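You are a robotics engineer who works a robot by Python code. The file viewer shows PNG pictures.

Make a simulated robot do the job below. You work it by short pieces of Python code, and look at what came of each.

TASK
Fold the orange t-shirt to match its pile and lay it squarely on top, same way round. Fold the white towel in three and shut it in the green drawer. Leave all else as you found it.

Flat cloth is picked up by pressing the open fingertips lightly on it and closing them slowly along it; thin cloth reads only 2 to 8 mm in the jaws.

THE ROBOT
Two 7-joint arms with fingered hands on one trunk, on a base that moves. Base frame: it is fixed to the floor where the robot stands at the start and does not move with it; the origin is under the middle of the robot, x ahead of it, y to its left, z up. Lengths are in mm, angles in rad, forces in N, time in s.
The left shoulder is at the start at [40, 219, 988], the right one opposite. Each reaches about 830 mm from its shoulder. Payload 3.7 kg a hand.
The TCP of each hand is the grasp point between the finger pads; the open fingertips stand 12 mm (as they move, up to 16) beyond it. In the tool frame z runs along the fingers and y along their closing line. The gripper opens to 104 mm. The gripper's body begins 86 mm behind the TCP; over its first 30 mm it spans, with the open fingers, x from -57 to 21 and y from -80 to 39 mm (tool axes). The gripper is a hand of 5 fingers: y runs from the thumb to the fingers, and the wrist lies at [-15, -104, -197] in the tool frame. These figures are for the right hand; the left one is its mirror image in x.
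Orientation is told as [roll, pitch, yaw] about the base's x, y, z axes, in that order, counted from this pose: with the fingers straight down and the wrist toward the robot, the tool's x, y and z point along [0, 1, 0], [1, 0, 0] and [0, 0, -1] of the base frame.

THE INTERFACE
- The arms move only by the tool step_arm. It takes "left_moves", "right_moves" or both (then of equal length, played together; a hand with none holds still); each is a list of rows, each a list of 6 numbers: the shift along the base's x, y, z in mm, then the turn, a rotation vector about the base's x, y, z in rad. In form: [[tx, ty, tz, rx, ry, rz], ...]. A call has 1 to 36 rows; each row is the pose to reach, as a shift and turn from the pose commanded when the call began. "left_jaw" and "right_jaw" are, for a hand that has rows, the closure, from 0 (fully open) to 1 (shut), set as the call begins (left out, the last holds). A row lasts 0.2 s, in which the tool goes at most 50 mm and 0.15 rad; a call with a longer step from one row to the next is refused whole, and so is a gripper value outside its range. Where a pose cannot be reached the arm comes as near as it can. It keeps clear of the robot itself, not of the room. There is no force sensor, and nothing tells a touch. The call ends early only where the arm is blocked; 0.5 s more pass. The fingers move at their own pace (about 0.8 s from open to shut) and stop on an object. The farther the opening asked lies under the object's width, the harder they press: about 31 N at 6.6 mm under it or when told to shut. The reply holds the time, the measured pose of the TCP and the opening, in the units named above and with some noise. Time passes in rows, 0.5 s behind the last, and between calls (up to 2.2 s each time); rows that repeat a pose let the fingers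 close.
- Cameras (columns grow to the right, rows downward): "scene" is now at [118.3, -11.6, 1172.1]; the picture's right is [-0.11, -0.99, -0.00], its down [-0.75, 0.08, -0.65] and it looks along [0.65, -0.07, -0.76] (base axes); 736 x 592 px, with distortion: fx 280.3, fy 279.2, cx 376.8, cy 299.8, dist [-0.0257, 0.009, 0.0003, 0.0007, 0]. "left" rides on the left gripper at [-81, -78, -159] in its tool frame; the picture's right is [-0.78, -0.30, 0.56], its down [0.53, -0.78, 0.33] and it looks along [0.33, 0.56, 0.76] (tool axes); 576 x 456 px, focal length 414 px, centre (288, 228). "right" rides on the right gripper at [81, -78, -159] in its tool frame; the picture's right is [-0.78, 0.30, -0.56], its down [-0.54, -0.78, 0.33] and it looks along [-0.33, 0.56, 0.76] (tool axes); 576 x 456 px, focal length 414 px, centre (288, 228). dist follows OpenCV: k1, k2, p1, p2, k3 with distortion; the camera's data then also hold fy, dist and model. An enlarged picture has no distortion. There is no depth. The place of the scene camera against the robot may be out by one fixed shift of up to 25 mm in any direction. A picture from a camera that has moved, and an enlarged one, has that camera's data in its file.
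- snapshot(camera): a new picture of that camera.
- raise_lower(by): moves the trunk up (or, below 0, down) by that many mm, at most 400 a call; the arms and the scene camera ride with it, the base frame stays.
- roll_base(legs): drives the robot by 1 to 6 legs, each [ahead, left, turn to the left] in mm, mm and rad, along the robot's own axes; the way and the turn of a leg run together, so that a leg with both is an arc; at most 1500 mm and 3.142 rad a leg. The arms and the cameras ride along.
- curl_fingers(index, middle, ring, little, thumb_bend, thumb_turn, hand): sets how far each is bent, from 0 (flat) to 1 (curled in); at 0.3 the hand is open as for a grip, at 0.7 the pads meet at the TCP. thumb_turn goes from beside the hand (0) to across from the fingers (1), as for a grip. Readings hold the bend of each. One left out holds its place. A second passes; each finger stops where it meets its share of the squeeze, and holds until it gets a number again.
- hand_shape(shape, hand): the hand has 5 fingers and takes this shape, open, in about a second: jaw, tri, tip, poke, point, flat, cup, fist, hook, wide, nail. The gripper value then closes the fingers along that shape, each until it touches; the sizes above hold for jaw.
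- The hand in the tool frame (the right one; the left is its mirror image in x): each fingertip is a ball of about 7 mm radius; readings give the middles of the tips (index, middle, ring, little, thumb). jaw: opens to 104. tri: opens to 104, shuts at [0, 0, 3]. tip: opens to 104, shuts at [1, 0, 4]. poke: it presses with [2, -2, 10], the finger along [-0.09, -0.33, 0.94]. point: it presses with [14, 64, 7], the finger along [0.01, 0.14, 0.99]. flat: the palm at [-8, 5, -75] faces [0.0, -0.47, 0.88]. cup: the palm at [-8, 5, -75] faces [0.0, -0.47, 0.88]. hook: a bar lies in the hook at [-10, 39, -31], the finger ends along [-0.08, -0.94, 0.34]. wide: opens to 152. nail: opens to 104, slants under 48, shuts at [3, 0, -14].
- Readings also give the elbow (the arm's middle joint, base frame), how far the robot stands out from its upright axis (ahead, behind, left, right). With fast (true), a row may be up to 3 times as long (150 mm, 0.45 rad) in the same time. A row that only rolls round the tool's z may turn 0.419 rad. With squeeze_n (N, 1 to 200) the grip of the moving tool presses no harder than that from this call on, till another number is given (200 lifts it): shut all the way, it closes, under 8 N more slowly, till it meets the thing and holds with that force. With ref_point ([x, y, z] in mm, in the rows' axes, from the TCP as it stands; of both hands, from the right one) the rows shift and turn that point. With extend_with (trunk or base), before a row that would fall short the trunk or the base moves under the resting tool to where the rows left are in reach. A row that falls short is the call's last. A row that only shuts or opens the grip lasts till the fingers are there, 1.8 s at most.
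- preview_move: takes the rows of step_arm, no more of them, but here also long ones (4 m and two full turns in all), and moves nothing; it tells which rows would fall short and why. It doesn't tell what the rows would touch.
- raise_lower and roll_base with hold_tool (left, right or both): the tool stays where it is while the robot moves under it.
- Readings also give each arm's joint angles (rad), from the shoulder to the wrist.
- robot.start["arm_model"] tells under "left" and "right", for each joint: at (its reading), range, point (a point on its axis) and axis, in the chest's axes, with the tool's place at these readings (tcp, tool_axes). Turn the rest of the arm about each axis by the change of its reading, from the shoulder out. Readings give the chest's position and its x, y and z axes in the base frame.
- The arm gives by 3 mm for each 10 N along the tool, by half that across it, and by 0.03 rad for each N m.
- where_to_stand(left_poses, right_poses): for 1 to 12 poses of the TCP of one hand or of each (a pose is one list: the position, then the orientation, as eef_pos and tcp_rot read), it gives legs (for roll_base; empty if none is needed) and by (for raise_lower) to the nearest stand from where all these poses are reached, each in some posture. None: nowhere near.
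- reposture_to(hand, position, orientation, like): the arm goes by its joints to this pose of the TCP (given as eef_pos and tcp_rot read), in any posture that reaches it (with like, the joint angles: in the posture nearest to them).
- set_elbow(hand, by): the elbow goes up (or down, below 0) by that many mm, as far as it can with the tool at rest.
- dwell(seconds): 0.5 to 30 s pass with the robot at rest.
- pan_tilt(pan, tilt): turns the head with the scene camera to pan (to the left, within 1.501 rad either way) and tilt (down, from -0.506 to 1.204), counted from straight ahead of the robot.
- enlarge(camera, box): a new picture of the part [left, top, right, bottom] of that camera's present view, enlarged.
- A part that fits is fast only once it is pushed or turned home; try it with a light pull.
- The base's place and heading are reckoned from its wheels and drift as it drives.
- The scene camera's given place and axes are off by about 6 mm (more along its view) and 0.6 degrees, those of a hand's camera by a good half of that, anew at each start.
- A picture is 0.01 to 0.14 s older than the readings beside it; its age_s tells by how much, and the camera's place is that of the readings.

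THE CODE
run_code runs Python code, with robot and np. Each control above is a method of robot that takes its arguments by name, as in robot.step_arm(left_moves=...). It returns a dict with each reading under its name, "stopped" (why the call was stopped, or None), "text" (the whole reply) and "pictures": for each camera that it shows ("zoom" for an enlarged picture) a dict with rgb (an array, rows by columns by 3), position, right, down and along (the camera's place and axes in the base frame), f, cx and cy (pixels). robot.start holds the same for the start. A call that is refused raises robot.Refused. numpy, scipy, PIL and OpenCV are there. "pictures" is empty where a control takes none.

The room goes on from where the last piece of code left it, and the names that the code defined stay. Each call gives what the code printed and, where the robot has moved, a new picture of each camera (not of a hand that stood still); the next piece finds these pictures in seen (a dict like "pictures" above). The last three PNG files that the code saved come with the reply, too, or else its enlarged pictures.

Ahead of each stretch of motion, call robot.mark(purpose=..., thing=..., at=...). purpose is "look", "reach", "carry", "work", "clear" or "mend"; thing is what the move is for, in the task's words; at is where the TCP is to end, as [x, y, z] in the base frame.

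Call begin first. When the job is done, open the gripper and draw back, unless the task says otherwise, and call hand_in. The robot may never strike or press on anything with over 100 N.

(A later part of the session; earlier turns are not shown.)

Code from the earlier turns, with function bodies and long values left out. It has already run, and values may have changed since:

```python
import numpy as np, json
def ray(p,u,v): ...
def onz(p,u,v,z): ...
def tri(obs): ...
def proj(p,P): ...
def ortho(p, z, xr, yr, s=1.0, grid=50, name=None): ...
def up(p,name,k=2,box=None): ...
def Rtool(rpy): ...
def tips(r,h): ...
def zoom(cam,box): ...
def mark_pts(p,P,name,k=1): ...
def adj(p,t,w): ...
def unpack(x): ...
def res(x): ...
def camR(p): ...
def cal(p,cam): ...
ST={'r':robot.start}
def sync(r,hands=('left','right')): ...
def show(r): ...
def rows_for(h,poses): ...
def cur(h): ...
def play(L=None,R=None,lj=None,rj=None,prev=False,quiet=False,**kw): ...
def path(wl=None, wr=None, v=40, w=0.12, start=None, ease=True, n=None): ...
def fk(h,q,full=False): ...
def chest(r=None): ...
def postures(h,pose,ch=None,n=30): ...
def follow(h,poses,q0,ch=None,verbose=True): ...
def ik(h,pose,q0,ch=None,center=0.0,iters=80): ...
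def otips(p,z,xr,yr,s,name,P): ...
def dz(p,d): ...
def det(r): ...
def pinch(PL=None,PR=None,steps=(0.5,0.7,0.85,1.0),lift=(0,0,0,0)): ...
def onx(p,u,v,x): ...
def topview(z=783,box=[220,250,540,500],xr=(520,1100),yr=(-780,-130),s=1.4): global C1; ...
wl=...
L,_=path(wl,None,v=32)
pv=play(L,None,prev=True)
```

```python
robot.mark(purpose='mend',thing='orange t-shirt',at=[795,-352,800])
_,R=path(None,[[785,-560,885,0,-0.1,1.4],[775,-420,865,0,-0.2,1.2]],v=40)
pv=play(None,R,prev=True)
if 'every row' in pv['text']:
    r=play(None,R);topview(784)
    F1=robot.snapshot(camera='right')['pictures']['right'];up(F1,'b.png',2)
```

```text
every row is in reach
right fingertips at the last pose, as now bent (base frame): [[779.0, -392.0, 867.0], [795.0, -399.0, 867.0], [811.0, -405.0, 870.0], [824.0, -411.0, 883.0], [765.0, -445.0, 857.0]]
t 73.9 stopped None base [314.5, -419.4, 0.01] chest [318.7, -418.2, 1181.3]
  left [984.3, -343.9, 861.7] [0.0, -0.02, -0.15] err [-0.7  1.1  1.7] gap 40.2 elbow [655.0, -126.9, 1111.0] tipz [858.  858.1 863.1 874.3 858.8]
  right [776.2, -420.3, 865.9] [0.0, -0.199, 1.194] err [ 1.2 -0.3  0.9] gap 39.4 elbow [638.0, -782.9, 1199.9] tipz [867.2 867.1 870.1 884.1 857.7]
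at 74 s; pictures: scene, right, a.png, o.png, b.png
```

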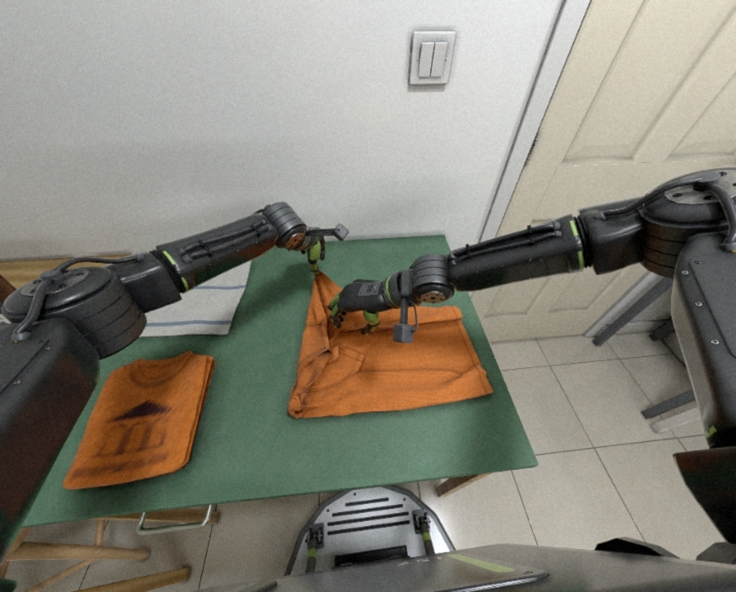

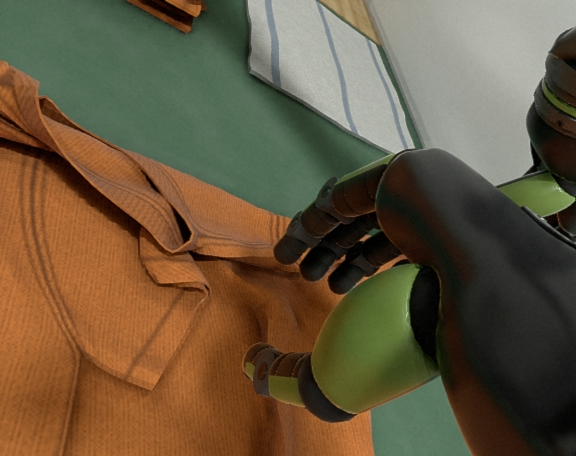

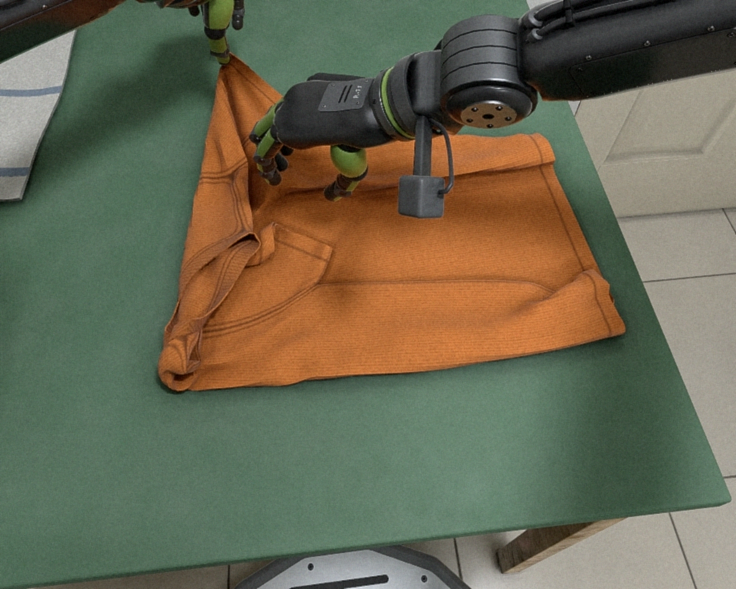

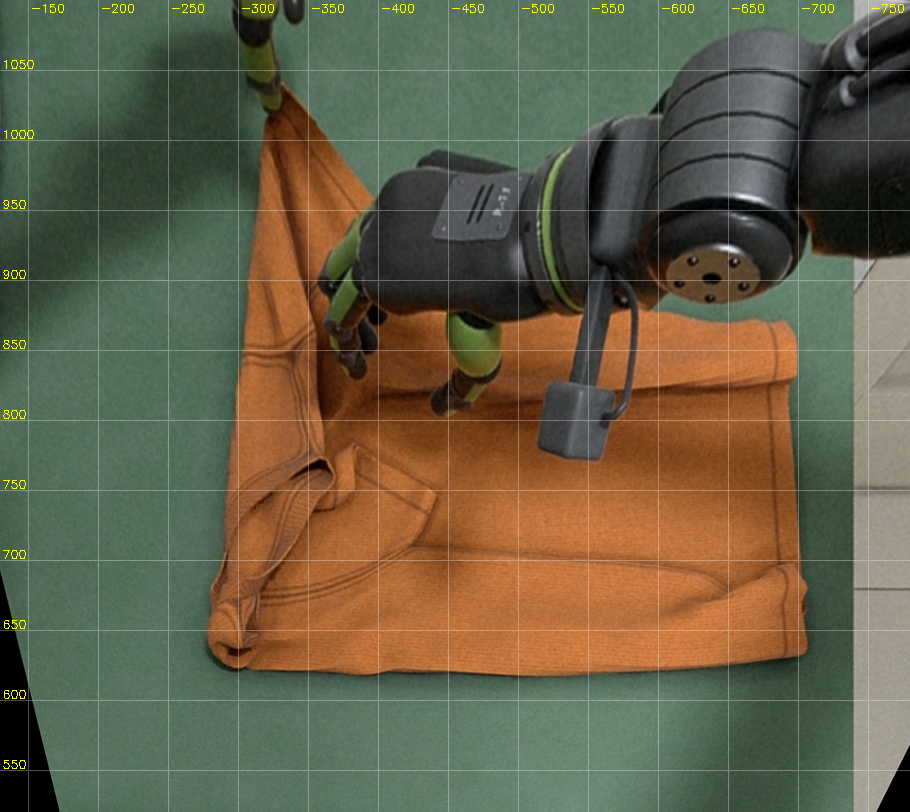

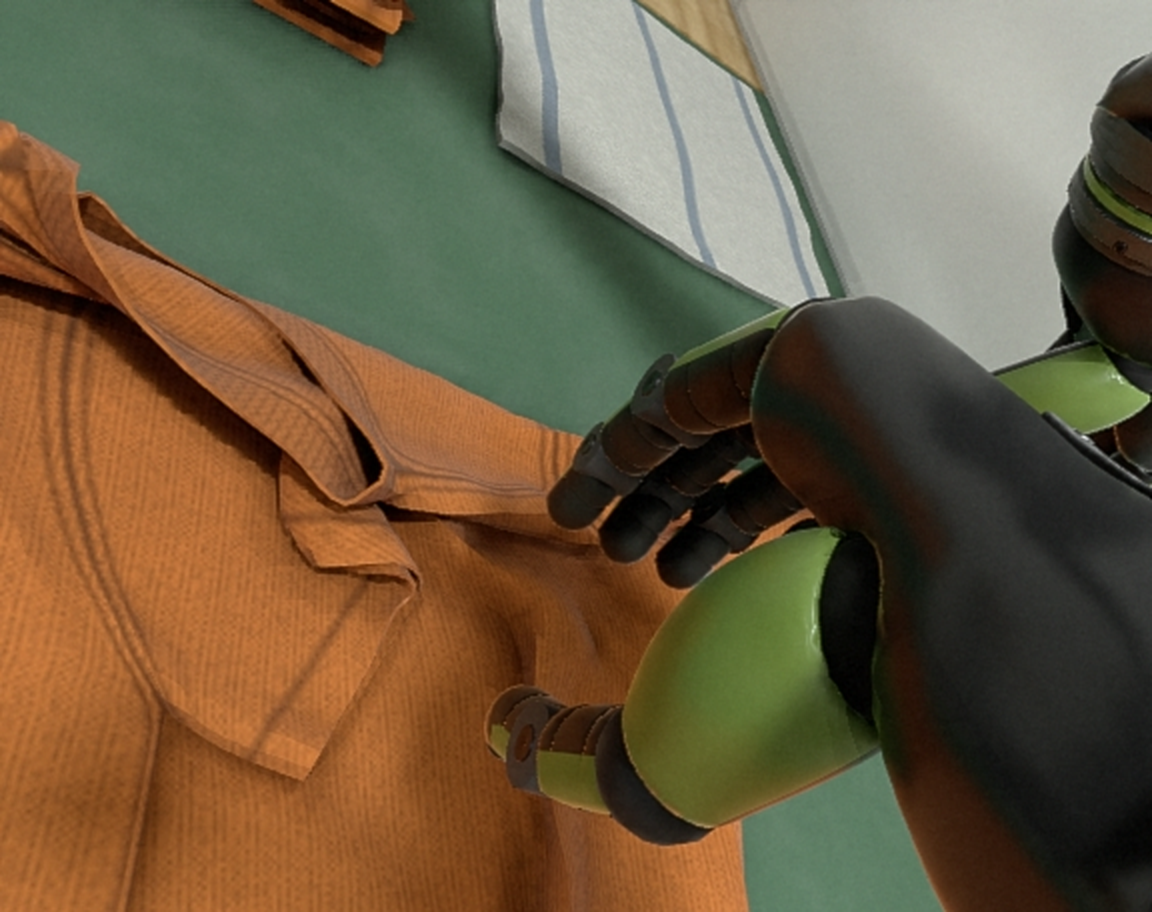

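```python
G1=zoom('scene',[265,300,385,430]);G2=zoom('right',[0,40,330,400])
g1=cal(G1,'scene');f1=cal(F1,'right')
for n,a,b in [('collar tip',(388,224),(388/2,478/2)),('collar back corner',(402,245),(345/2,505/2)),('sleeve tip',(431,206),(419/2,575/2)),('sleeve low',(543,251),(303/2,779/2)),('armpit',(521,325),(161/2,705/2)),('shoulder/sleeve',(352,108),(560/2,490/2)),('near collar tip',(289,401),(78/2,195/2)),('seam at fold',(281,121),(555/2,428/2))]:
    print(n,tri([(g1,*a),(f1,*b)]))
```

```text
collar tip (array([ 754.9, -365.4,  814.5]), [np.float64(1.2), np.float64(1.2)])
collar back corner (array([ 747.1, -371.2,  804.7]), [np.float64(0.4), np.float64(0.4)])
sleeve tip (array([ 774.4, -385. ,  795.7]), [np.float64(1.5), np.float64(1.5)])
sleeve low (array([ 750.2, -440.9,  777.8]), [np.float64(0.4), np.float64(0.4)])
armpit (array([ 709.9, -426.1,  782.4]), [np.float64(1.2), np.float64(1.2)])
shoulder/sleeve (array([ 831.3, -344.7,  803.8]), [np.float64(1.0), np.float64(1.0)])
near collar tip (array([ 661.5, -325.3,  837.6]), [np.float64(2.9), np.float64(2.9)])
seam at fold (array([ 842.1, -303.7,  787.6]), [np.float64(2.4), np.float64(2.4)])
at 74 s; pictures: 107_zoom.png, 108_zoom.png
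```

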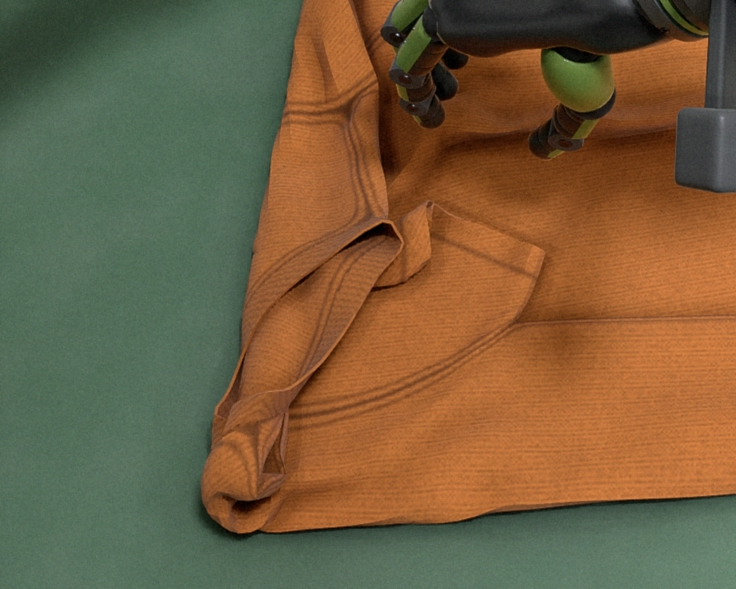

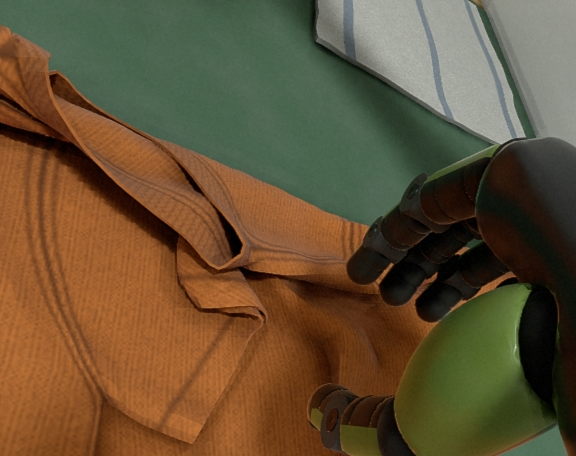

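```python
PR=[798,-346,806,0,-0.4,1.35]
_,R=path(None,[[793,-365,828,0,-0.35,1.32],PR],v=25)
r=play(None,R,quiet=True)
r=play(None,[PR,PR],rj=1.0,squeeze_n=10);det(r)
F1=robot.snapshot(camera='right')['pictures']['right']
topview(784)
```

```text
t 78.6 stopped None base [314.5, -419.4, 0.01] chest [319.1, -417.7, 1181.6]
  left [984.3, -343.2, 861.2] [-0.002, -0.02, -0.15] err [-0.7  1.8  1.2] gap 40.2 elbow [654.0, -126.0, 1109.9] tipz [857.5 857.6 862.6 873.7 857.3]
  right [798.5, -346.4, 806.5] [0.001, -0.398, 1.346] err [ 0.5 -0.4  0.5] gap 0.0 elbow [666.0, -700.1, 1154.0] tipz [803.7 803.  806.8 818.7 798.7]
left [0.55, 0.55, 0.55, 0.55, 0.55, 1.0] [[-6.0, 27.7, 4.3], [10.5, 27.0, 4.1], [27.1, 27.1, -0.9], [41.8, 28.8, -12.0], [-1.5, -28.0, 3.3]]
right [0.7, 0.71, 0.72, 0.72, 0.7, 1.0] [[6.2, 2.5, 4.1], [-11.1, 3.4, 5.2], [-27.6, 0.1, -0.3], [-43.0, 1.8, -12.5], [-0.5, -11.3, 3.7]]
at 79 s; pictures: scene, right, a.png, o.png
```

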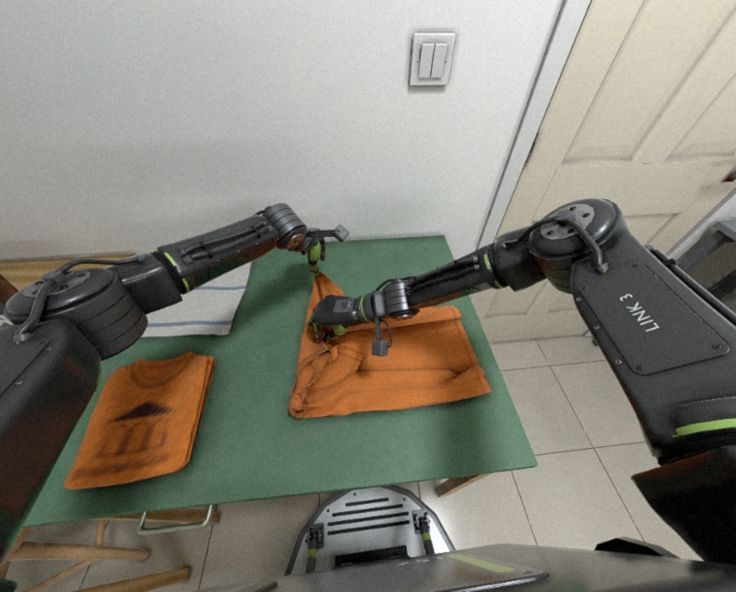

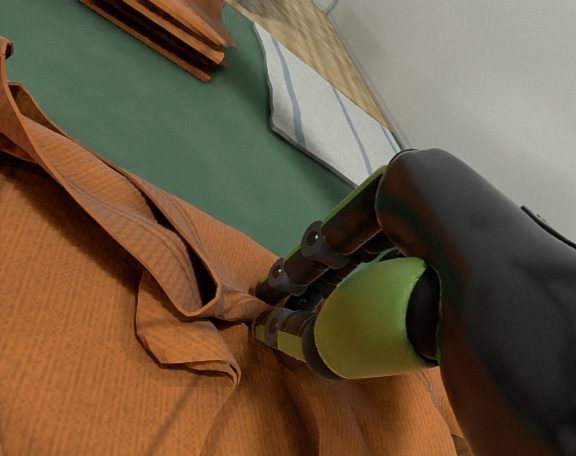

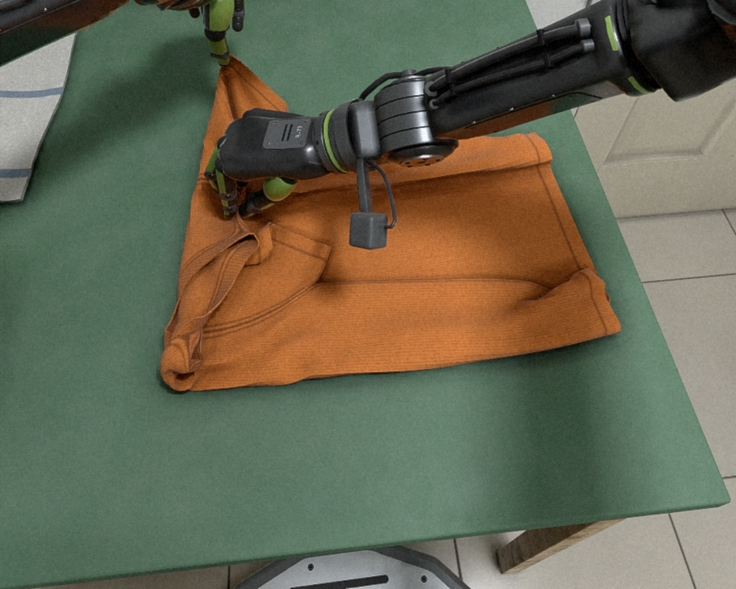

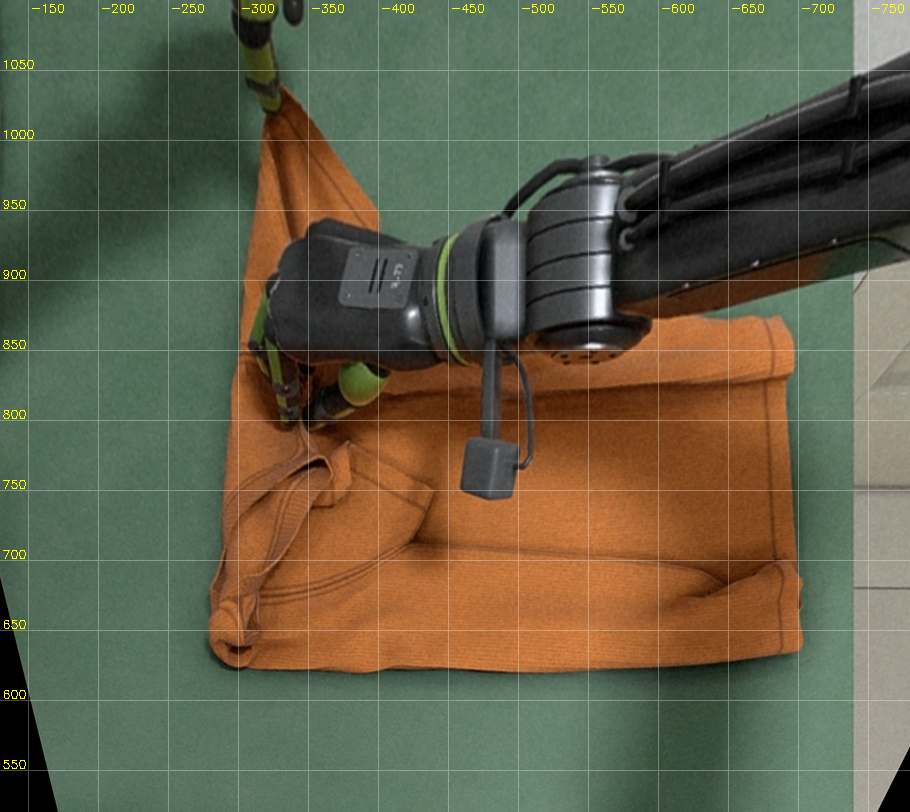

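```python
robot.mark(purpose='mend',thing='orange t-shirt',at=[803,-238,803])
wr=[[798,-325,830,0,-0.4,1.35],[800,-285,838,0,-0.4,1.35],[802,-252,820,0,-0.38,1.3],[803,-238,805,0,-0.35,1.25]]
wl=[[985,-344,858,0,-0.025,-0.15],[985,-342,853,0,-0.025,-0.15],[985,-339,846,0,-0.025,-0.15],[985,-336,840,0,-0.025,-0.15]]
L,R=path(wl,wr,v=22)
pv=play(L,R,prev=True)
if 'every row' in pv['text']:
    r=play(L,R);det(r);topview(784)
```

```text
every row is in reach
left fingertips at the last pose, as now bent (base frame): [[1010.0, -346.0, 838.0], [1012.0, -329.0, 838.0], [1015.0, -313.0, 842.0], [1018.0, -299.0, 854.0], [956.0, -332.0, 838.0]]
right fingertips at the last pose, as now bent (base frame): [[797.0, -232.0, 803.0], [815.0, -236.0, 802.0], [829.0, -248.0, 805.0], [843.0, -254.0, 818.0], [799.0, -247.0, 798.0]]
t 81.9 stopped None base [314.5, -419.4, 0.01] chest [318.9, -417.0, 1182.2]
  left [983.8, -335.4, 841.3] [-0.002, -0.02, -0.15] err [-1.2  0.6  1.3] gap 40.0 elbow [651.0, -125.1, 1100.0] tipz [837.6 837.7 842.7 853.8 838.2]
  right [803.4, -238.0, 804.9] [0.0, -0.349, 1.25] err [ 0.4 -0.  -0.1] gap 0.0 elbow [667.0, -630.0, 1113.9] tipz [801.8 801.3 803.9 817.3 797.1]
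left [0.55, 0.55, 0.55, 0.55, 0.55, 1.0] [[-6.0, 27.7, 4.3], [10.5, 27.0, 4.1], [27.1, 27.1, -0.9], [41.8, 28.8, -12.0], [-0.9, -27.5, 2.6]]
right [0.7, 0.7, 0.72, 0.72, 0.7, 1.0] [[8.1, 1.5, 3.8], [-10.6, 3.9, 5.3], [-27.8, -0.9, 0.7], [-43.0, 1.8, -12.5], [1.0, -11.4, 4.2]]
at 82 s; pictures: scene, right, left, a.png, o.png
```

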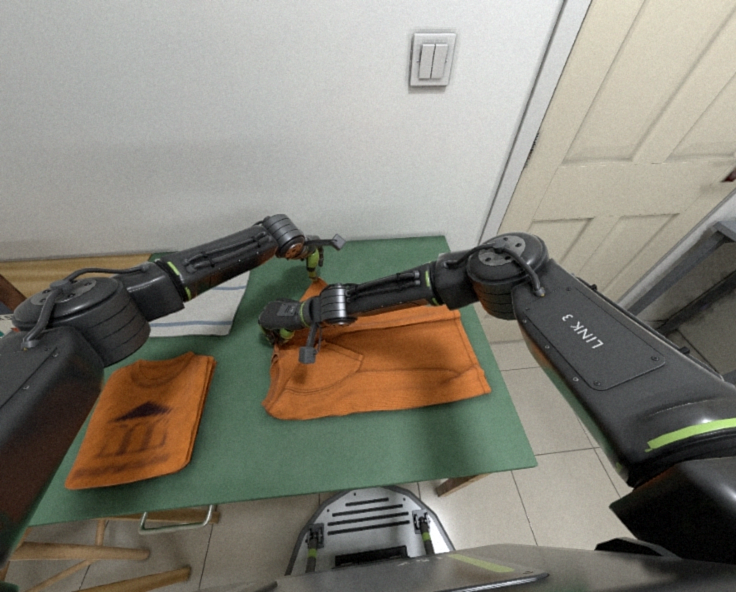

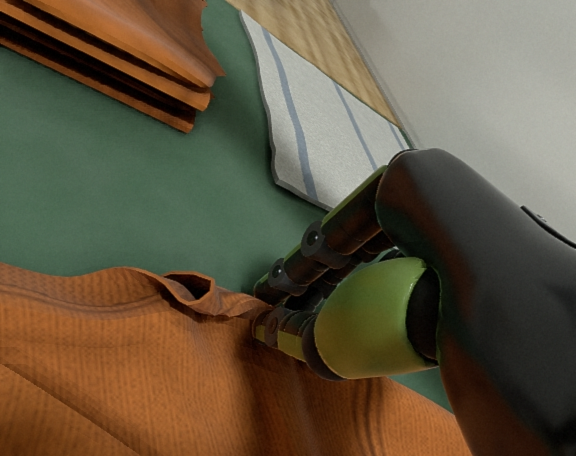

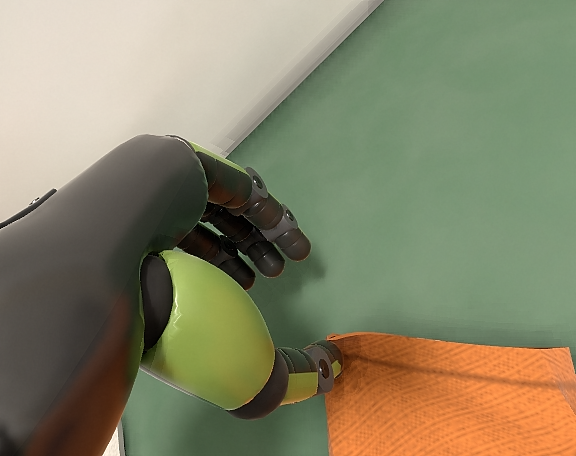

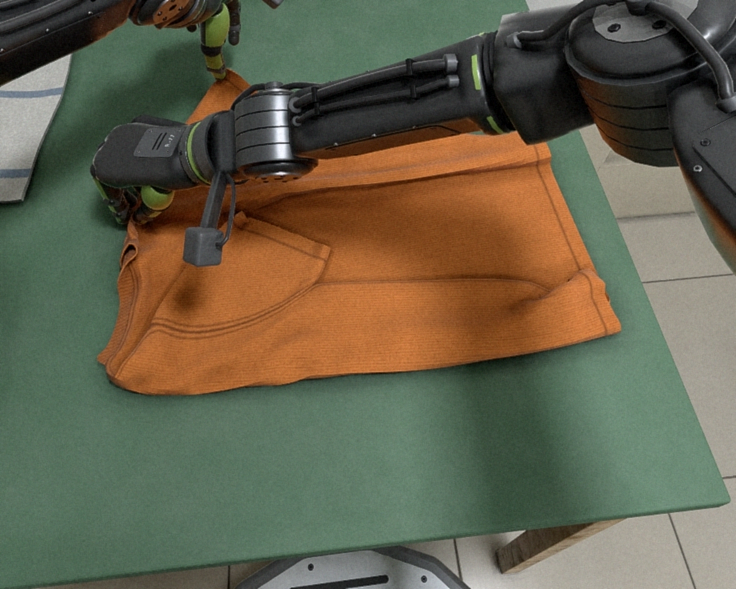

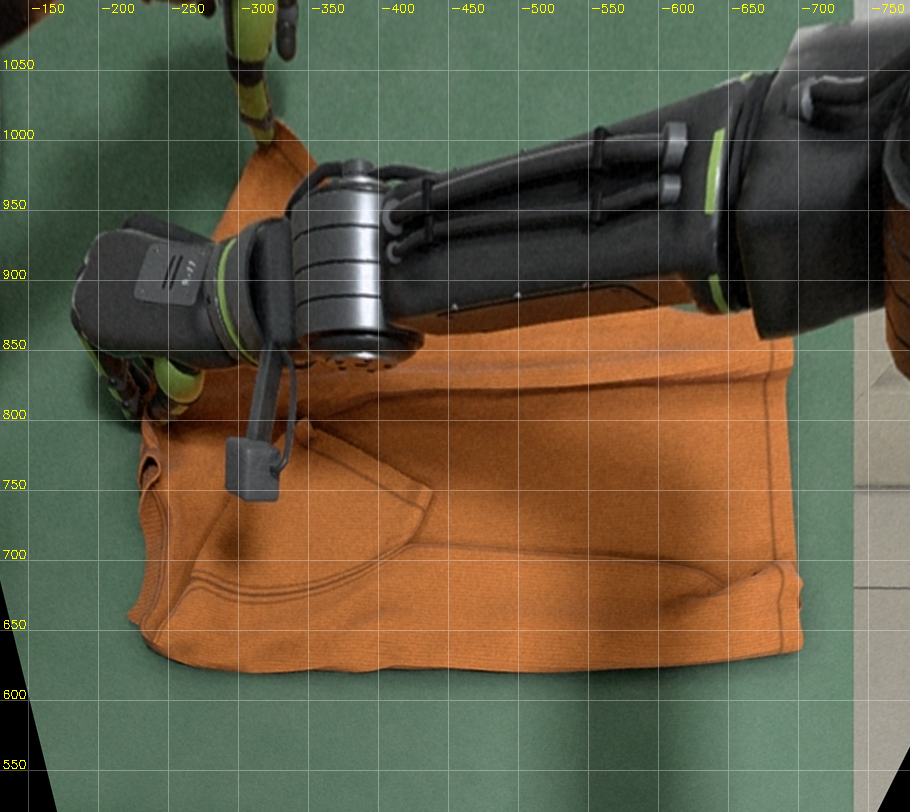

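```python
robot.mark(purpose='clear',thing='orange t-shirt',at=[800,-250,850])
r=play(None,[[803,-237,806,0,-0.3,1.25],[804,-234,808,0,-0.2,1.25],[805,-228,809,0,-0.15,1.25],[806,-222,815,0,-0.15,1.25],[803,-228,835,0,-0.22,1.25],[798,-245,850,0,-0.3,1.25]],rj=0.62);det(r)
```

```text
t 83.6 stopped None base [314.5, -419.4, 0.01] chest [318.9, -418.2, 1181.0]
  left [983.7, -336.3, 841.2] [-0.002, -0.02, -0.15] err [-1.3 -0.3  1.2] gap 40.0 elbow [651.0, -125.1, 1100.0] tipz [837.5 837.6 842.6 853.7 838.1]
  right [797.8, -245.4, 850.9] [-0.002, -0.304, 1.251] err [-0.2 -0.4  0.9] gap 37.9 elbow [674.1, -629.0, 1173.2] tipz [854.8 855.6 859.  871.3 839. ]
left [0.55, 0.55, 0.55, 0.55, 0.55, 1.0] [[-6.0, 27.7, 4.3], [10.5, 27.0, 4.1], [27.1, 27.1, -0.9], [41.8, 28.8, -12.0], [-0.9, -27.5, 2.6]]
right [0.54, 0.55, 0.55, 0.55, 0.55, 1.0] [[5.8, 26.8, 4.3], [-11.1, 27.6, 3.8], [-28.1, 27.7, 0.3], [-43.2, 28.8, -12.3], [-0.9, -28.6, 3.5]]
at 84 s; pictures: scene, right
```

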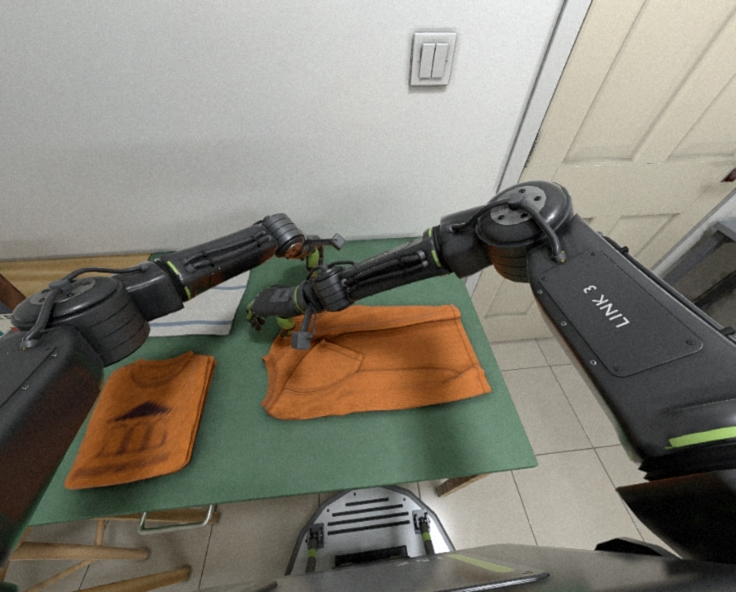

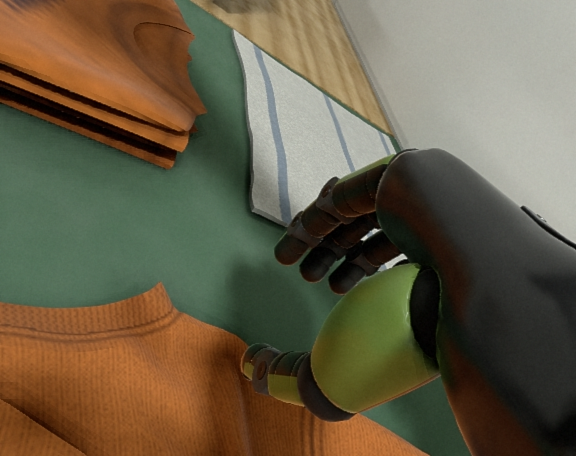

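```python
robot.mark(purpose='mend',thing='orange t-shirt',at=[862,-672,850])
_,R=path(None,[[770,-350,852,0,-0.3,1.15],[775,-500,856,0,-0.2,0.8],[830,-650,856,0,-0.08,0.25],[855,-680,848,0,-0.025,0]],v=45)
pv=play(None,R,prev=True)
if 'every row' in pv['text']:
    r=play(None,R);topview(784)
    F1=zoom('right',[0,100,400,456]);up(F1,'b.png',1.5)
```

```text
every row is in reach
right fingertips at the last pose, as now bent (base frame): [[882.0, -674.0, 845.0], [882.0, -691.0, 845.0], [882.0, -708.0, 849.0], [884.0, -723.0, 861.0], [827.0, -680.0, 845.0]]
t 87.5 stopped None base [314.5, -419.4, 0.01] chest [318.7, -419.3, 1182.2]
  left [984.0, -336.8, 841.1] [0.0, -0.02, -0.15] err [-1.  -0.8  1.1] gap 40.0 elbow [651.2, -126.1, 1100.8] tipz [837.4 837.5 842.5 853.7 838. ]
  right [855.4, -680.5, 848.6] [0.002, -0.025, -0.003] err [ 0.4 -0.5  0.6] gap 37.9 elbow [560.0, -880.0, 1181.0] tipz [845.  845.5 849.9 861.5 844.4]
at 88 s; pictures: scene, right, a.png, o.png, b.png
```

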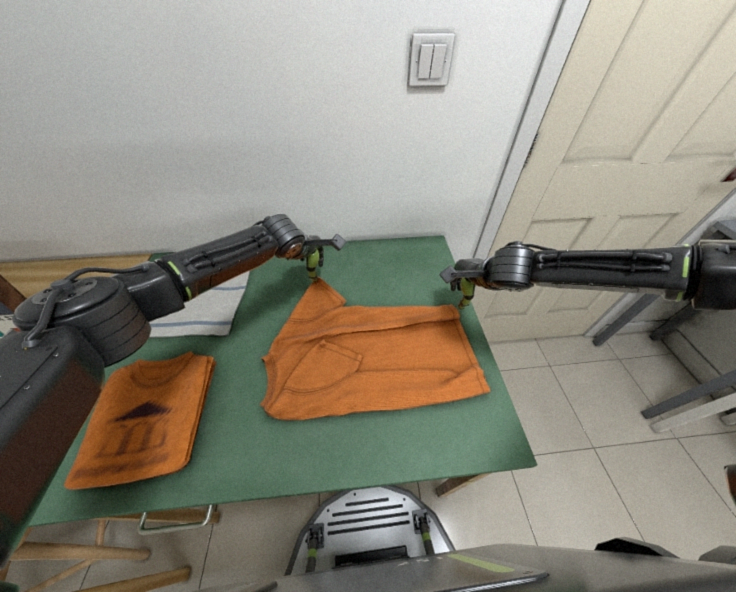

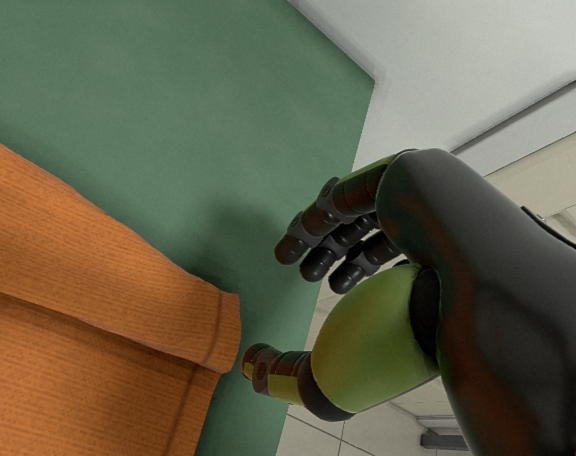

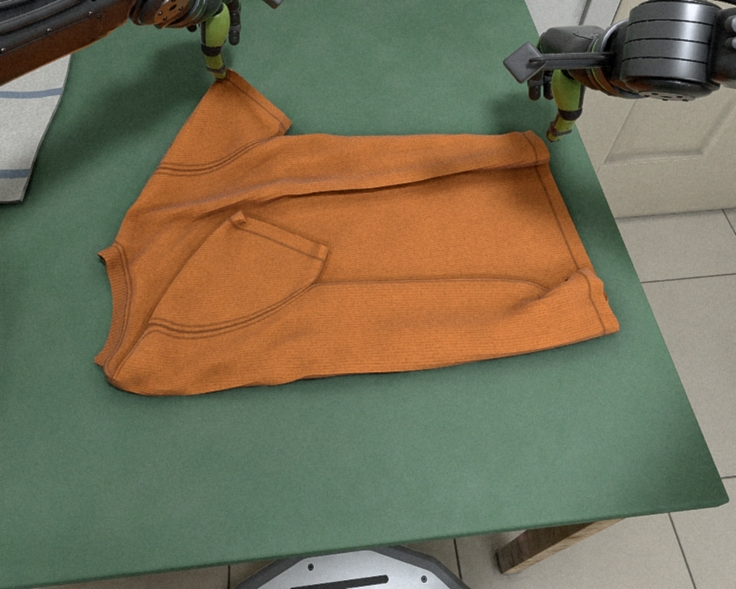

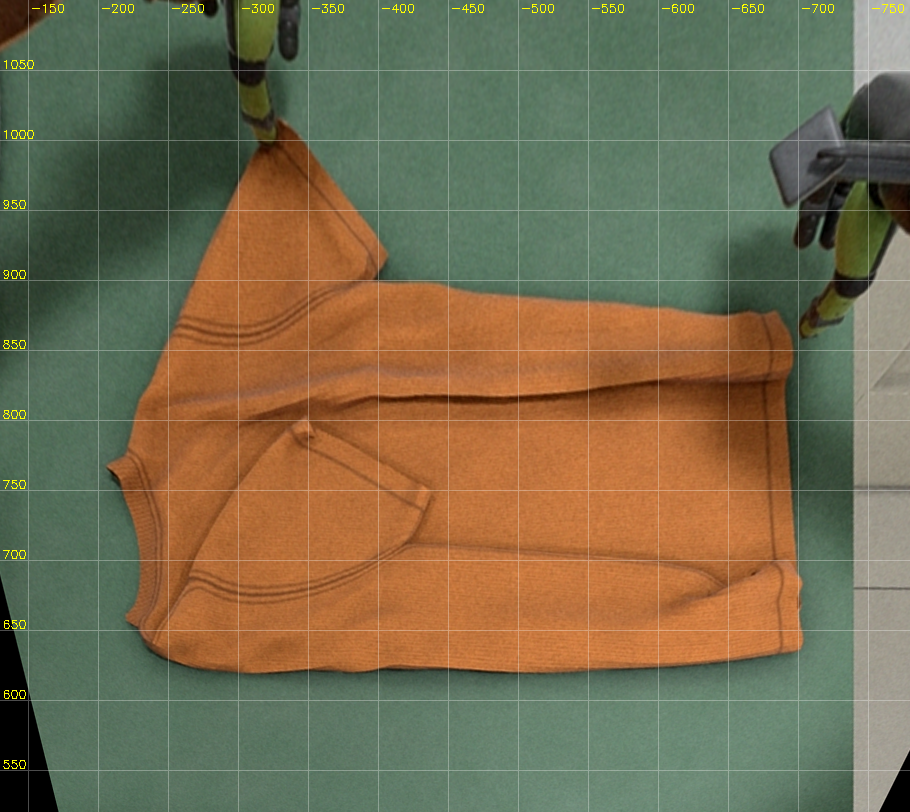

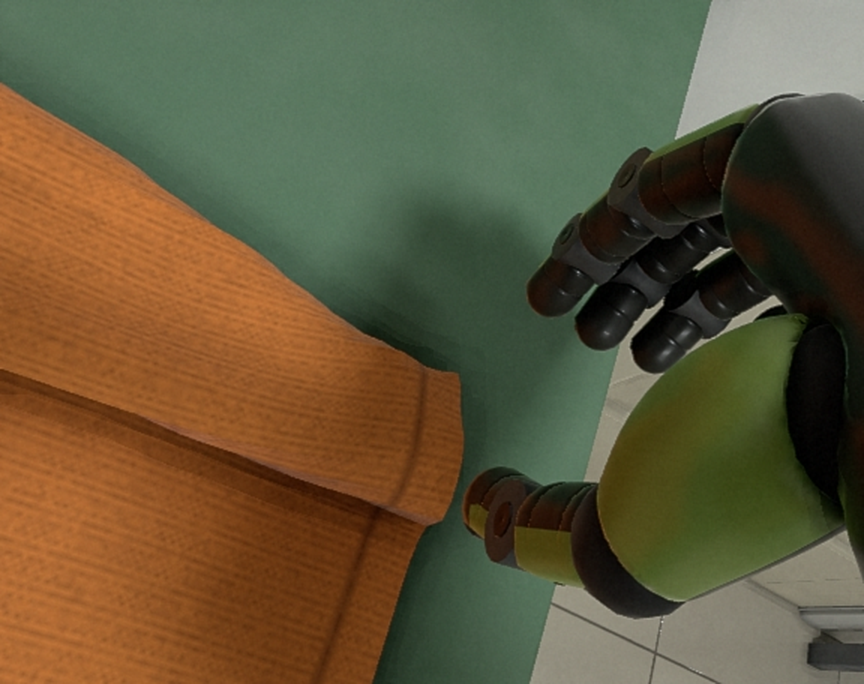

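```python
PR=[877,-664,790.5,0,0.03,0]
robot.mark(purpose='mend',thing='orange t-shirt',at=PR[:3])
_,R=path(None,[dz(PR,22),PR],v=22)
r=play(None,R,rj=0.55)
r=pinch(None,PR,steps=(0.7,0.85,1.0),lift=(0,-0.5,-1));det(r)
robot.mark(purpose='work',thing='orange t-shirt',at=[765,-678,803])
L,R=path([[975,-336,862,0,-0.08,-0.12]],[[877,-670,830,0,-0.08,0]],v=18)
r=play(L,R);det(r);topview(784)
```

```text
t 89.0 stopped None base [314.5, -419.4, 0.01] chest [318.1, -418.6, 1181.6]
  left [983.8, -336.5, 841.4] [0.0, -0.022, -0.15] err [-1.2 -0.5  1.4] gap 40.0 elbow [652.0, -125.1, 1100.1] tipz [837.7 837.9 842.9 854.  838.2]
  right [877.6, -663.3, 792.9] [0.0, 0.03, -0.002] err [0.6 0.7 2.4] gap 45.1 elbow [594.9, -843.9, 1155.0] tipz [786.9 787.5 792.  804.  790.4]
0.7 [('left', 40.0, [-1.2, -0.8, 1.0]), ('right', 31.0, [-0.1, 0.7, 1.4])]
0.85 [('left', 40.0, [-1.2, -0.8, 1.0]), ('right', 17.3, [-0.5, 1.1, 1.5])]
1.0 [('left', 40.0, [-1.2, -0.6, 1.3]), ('right', 11.5, [-0.2, 0.6, 1.6])]
left [0.55, 0.55, 0.55, 0.55, 0.55, 1.0] [[-6.0, 27.7, 4.3], [10.5, 27.0, 4.1], [27.1, 27.1, -0.9], [41.8, 28.8, -12.0], [-0.9, -27.5, 2.6]]
right [0.7, 0.69, 0.7, 0.7, 0.66, 1.0] [[5.9, 9.2, 2.8], [-11.1, 9.8, 2.8], [-28.1, 6.8, 0.7], [-43.0, 8.9, -12.0], [0.7, -6.2, -0.3]]
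t 94.3 stopped None base [314.5, -419.4, 0.01] chest [318.5, -418.8, 1181.7]
  left [974.0, -336.1, 862.6] [0.004, -0.08, -0.124] err [-1.  -0.1  0.6] gap 40.0 elbow [647.1, -103.8, 1106.0] tipz [860.5 860.7 865.8 877.  857.8]
  right [877.2, -670.6, 830.5] [0.0, -0.077, -0.002] err [ 0.2 -0.6  0.5] gap 5.9 elbow [576.0, -866.0, 1165.9] tipz [826.9 828.7 830.7 842.9 829.4]
left [0.55, 0.55, 0.55, 0.55, 0.55, 1.0] [[-6.0, 27.7, 4.3], [10.5, 27.0, 4.1], [27.1, 27.1, -0.9], [41.8, 28.8, -12.0], [-0.9, -27.5, 2.6]]
right [0.69, 0.7, 0.71, 0.71, 0.68, 1.0] [[6.3, 9.1, 4.3], [-10.9, 8.2, 2.4], [-27.6, 3.7, 0.1], [-42.2, 6.5, -11.9], [1.4, -4.5, 0.8]]
at 94 s; pictures: scene, right, left, a.png, o.png
```

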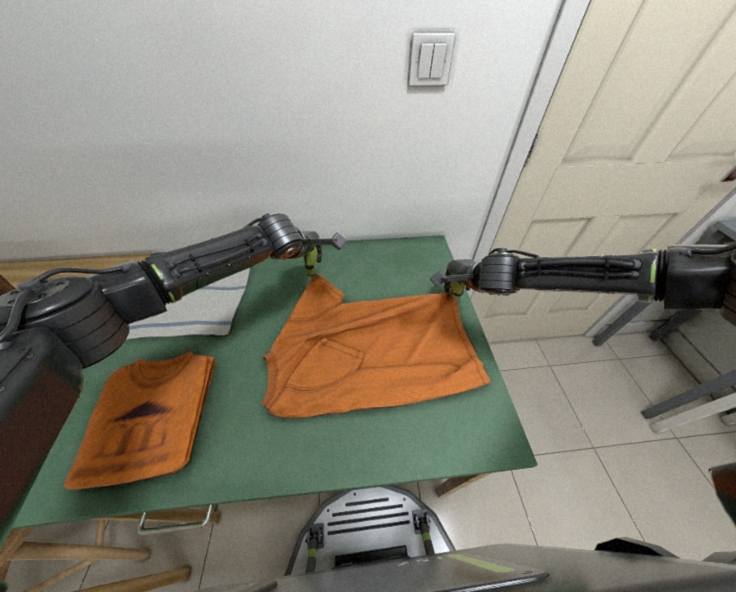

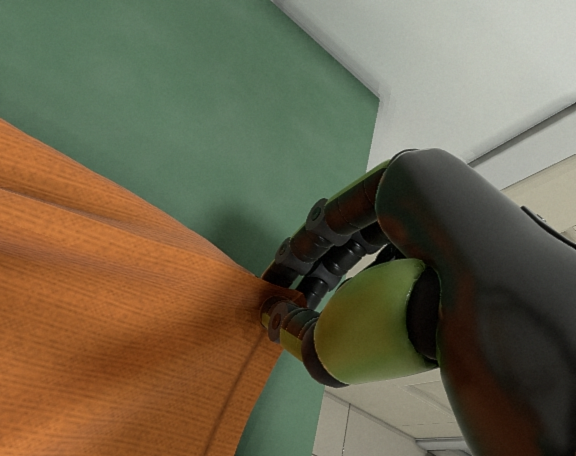

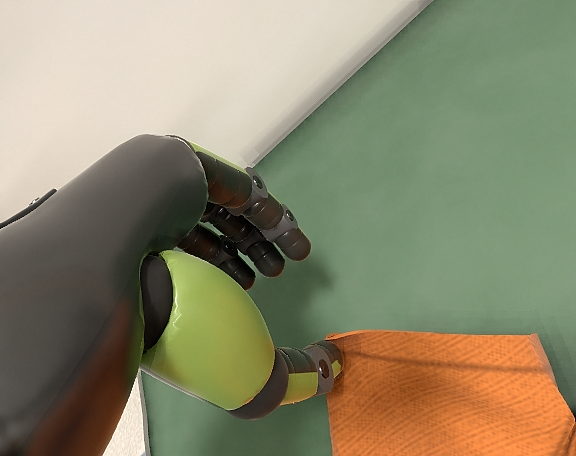

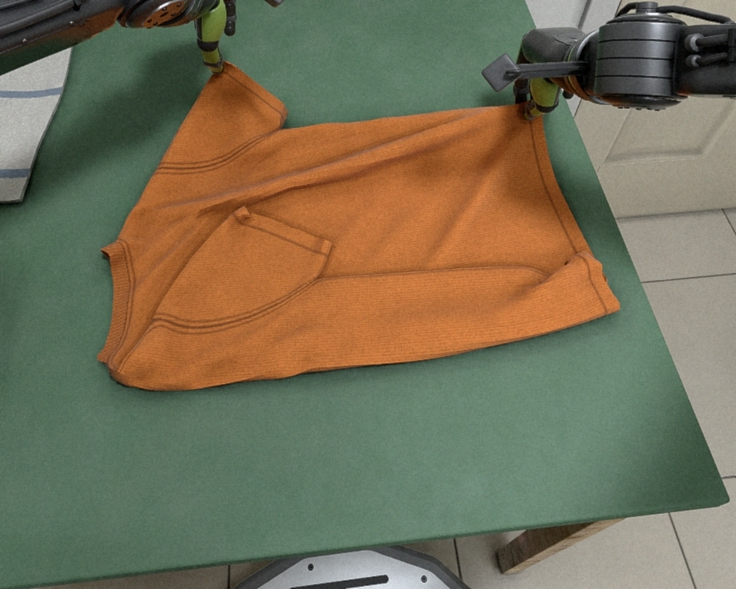

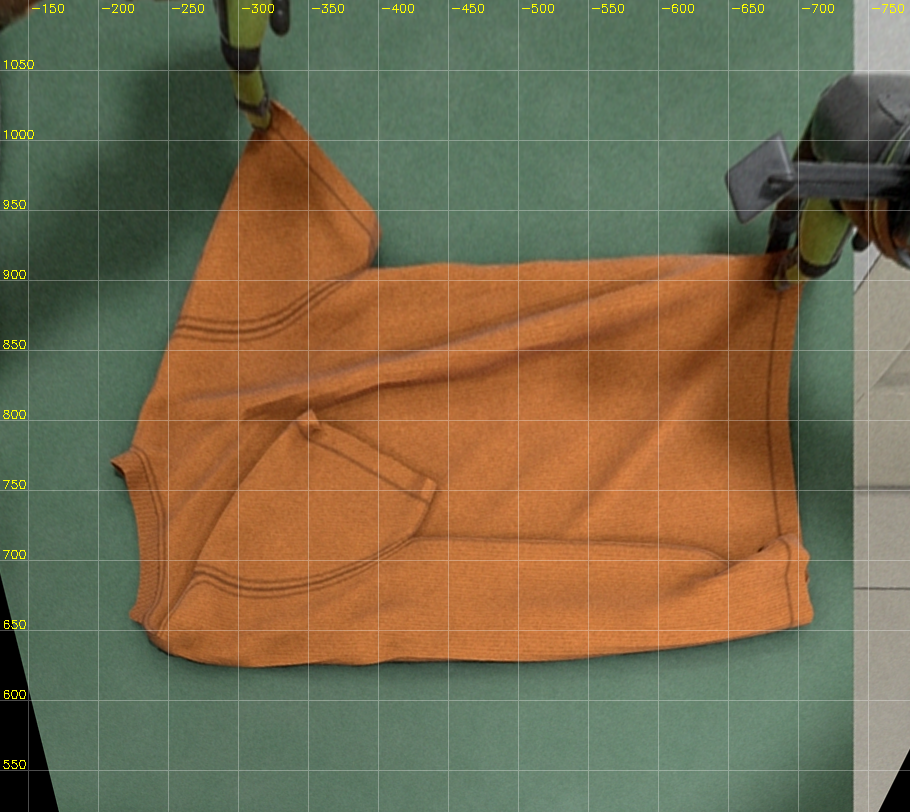

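```python
def thumb2tcp(x,y,z,p,yaw=0,off=(-0.9,-27.5,2.6)):
    return list(np.array([x,y,z])-Rtool([0,p,yaw])@np.array(off))+[0,p,yaw]
wl=[thumb2tcp(890,-333,912,-0.15,-0.08),thumb2tcp(815,-334,935,-0.22,-0.04),thumb2tcp(735,-335,906,-0.28),thumb2tcp(682,-336,850,-0.3),thumb2tcp(655,-336,812,-0.3)]
wr=[[860,-676,834,0,-0.2,0],[842,-679,833,0,-0.33,0],[825,-681,826,0,-0.45,0],[812,-682,816,0,-0.55,0],[805,-682,808,0,-0.6,0]]
L,R=path(wl,wr,v=28)
pv=play(L,R,prev=True)
if 'every row' in pv['text']:
    r=play(L,R);det(r);topview(786)
```

```text
every row is in reach
left fingertips at the last pose, as now bent (base frame): [[706.0, -341.0, 828.0], [706.0, -324.0, 828.0], [705.0, -308.0, 832.0], [703.0, -293.0, 844.0], [654.0, -335.0, 813.0]]
right fingertips at the last pose, as now bent (base frame): [[815.0, -676.0, 810.0], [813.0, -693.0, 811.0], [808.0, -710.0, 811.0], [803.0, -724.0, 822.0], [802.0, -681.0, 805.0]]
t 97.9 stopped None base [314.5, -419.4, 0.01] chest [316.6, -418.9, 1181.8]
  left [678.6, -335.1, 823.9] [0.003, -0.299, 0.0] err [-1.9  0.   1.3] gap 39.8 elbow [583.0, -38.0, 1031.9] tipz [827.9 828.  832.8 844.  813.3]
  right [804.7, -681.6, 808.1] [0.009, -0.593, -0.005] err [-0.3  0.4  0.1] gap 5.8 elbow [500.9, -905.1, 1092.1] tipz [809.7 810.6 809.9 821.3 804.9]
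left [0.55, 0.55, 0.55, 0.55, 0.55, 1.0] [[-6.0, 27.7, 4.3], [10.5, 27.0, 4.1], [27.1, 27.1, -0.9], [41.8, 28.8, -12.0], [-0.9, -27.5, 2.6]]
right [0.69, 0.7, 0.71, 0.71, 0.68, 1.0] [[6.3, 9.1, 4.3], [-10.9, 8.2, 2.4], [-27.6, 3.7, 0.1], [-42.2, 6.5, -11.9], [1.4, -4.5, 0.8]]
at 98 s; pictures: scene, right, left, a.png, o.png
```

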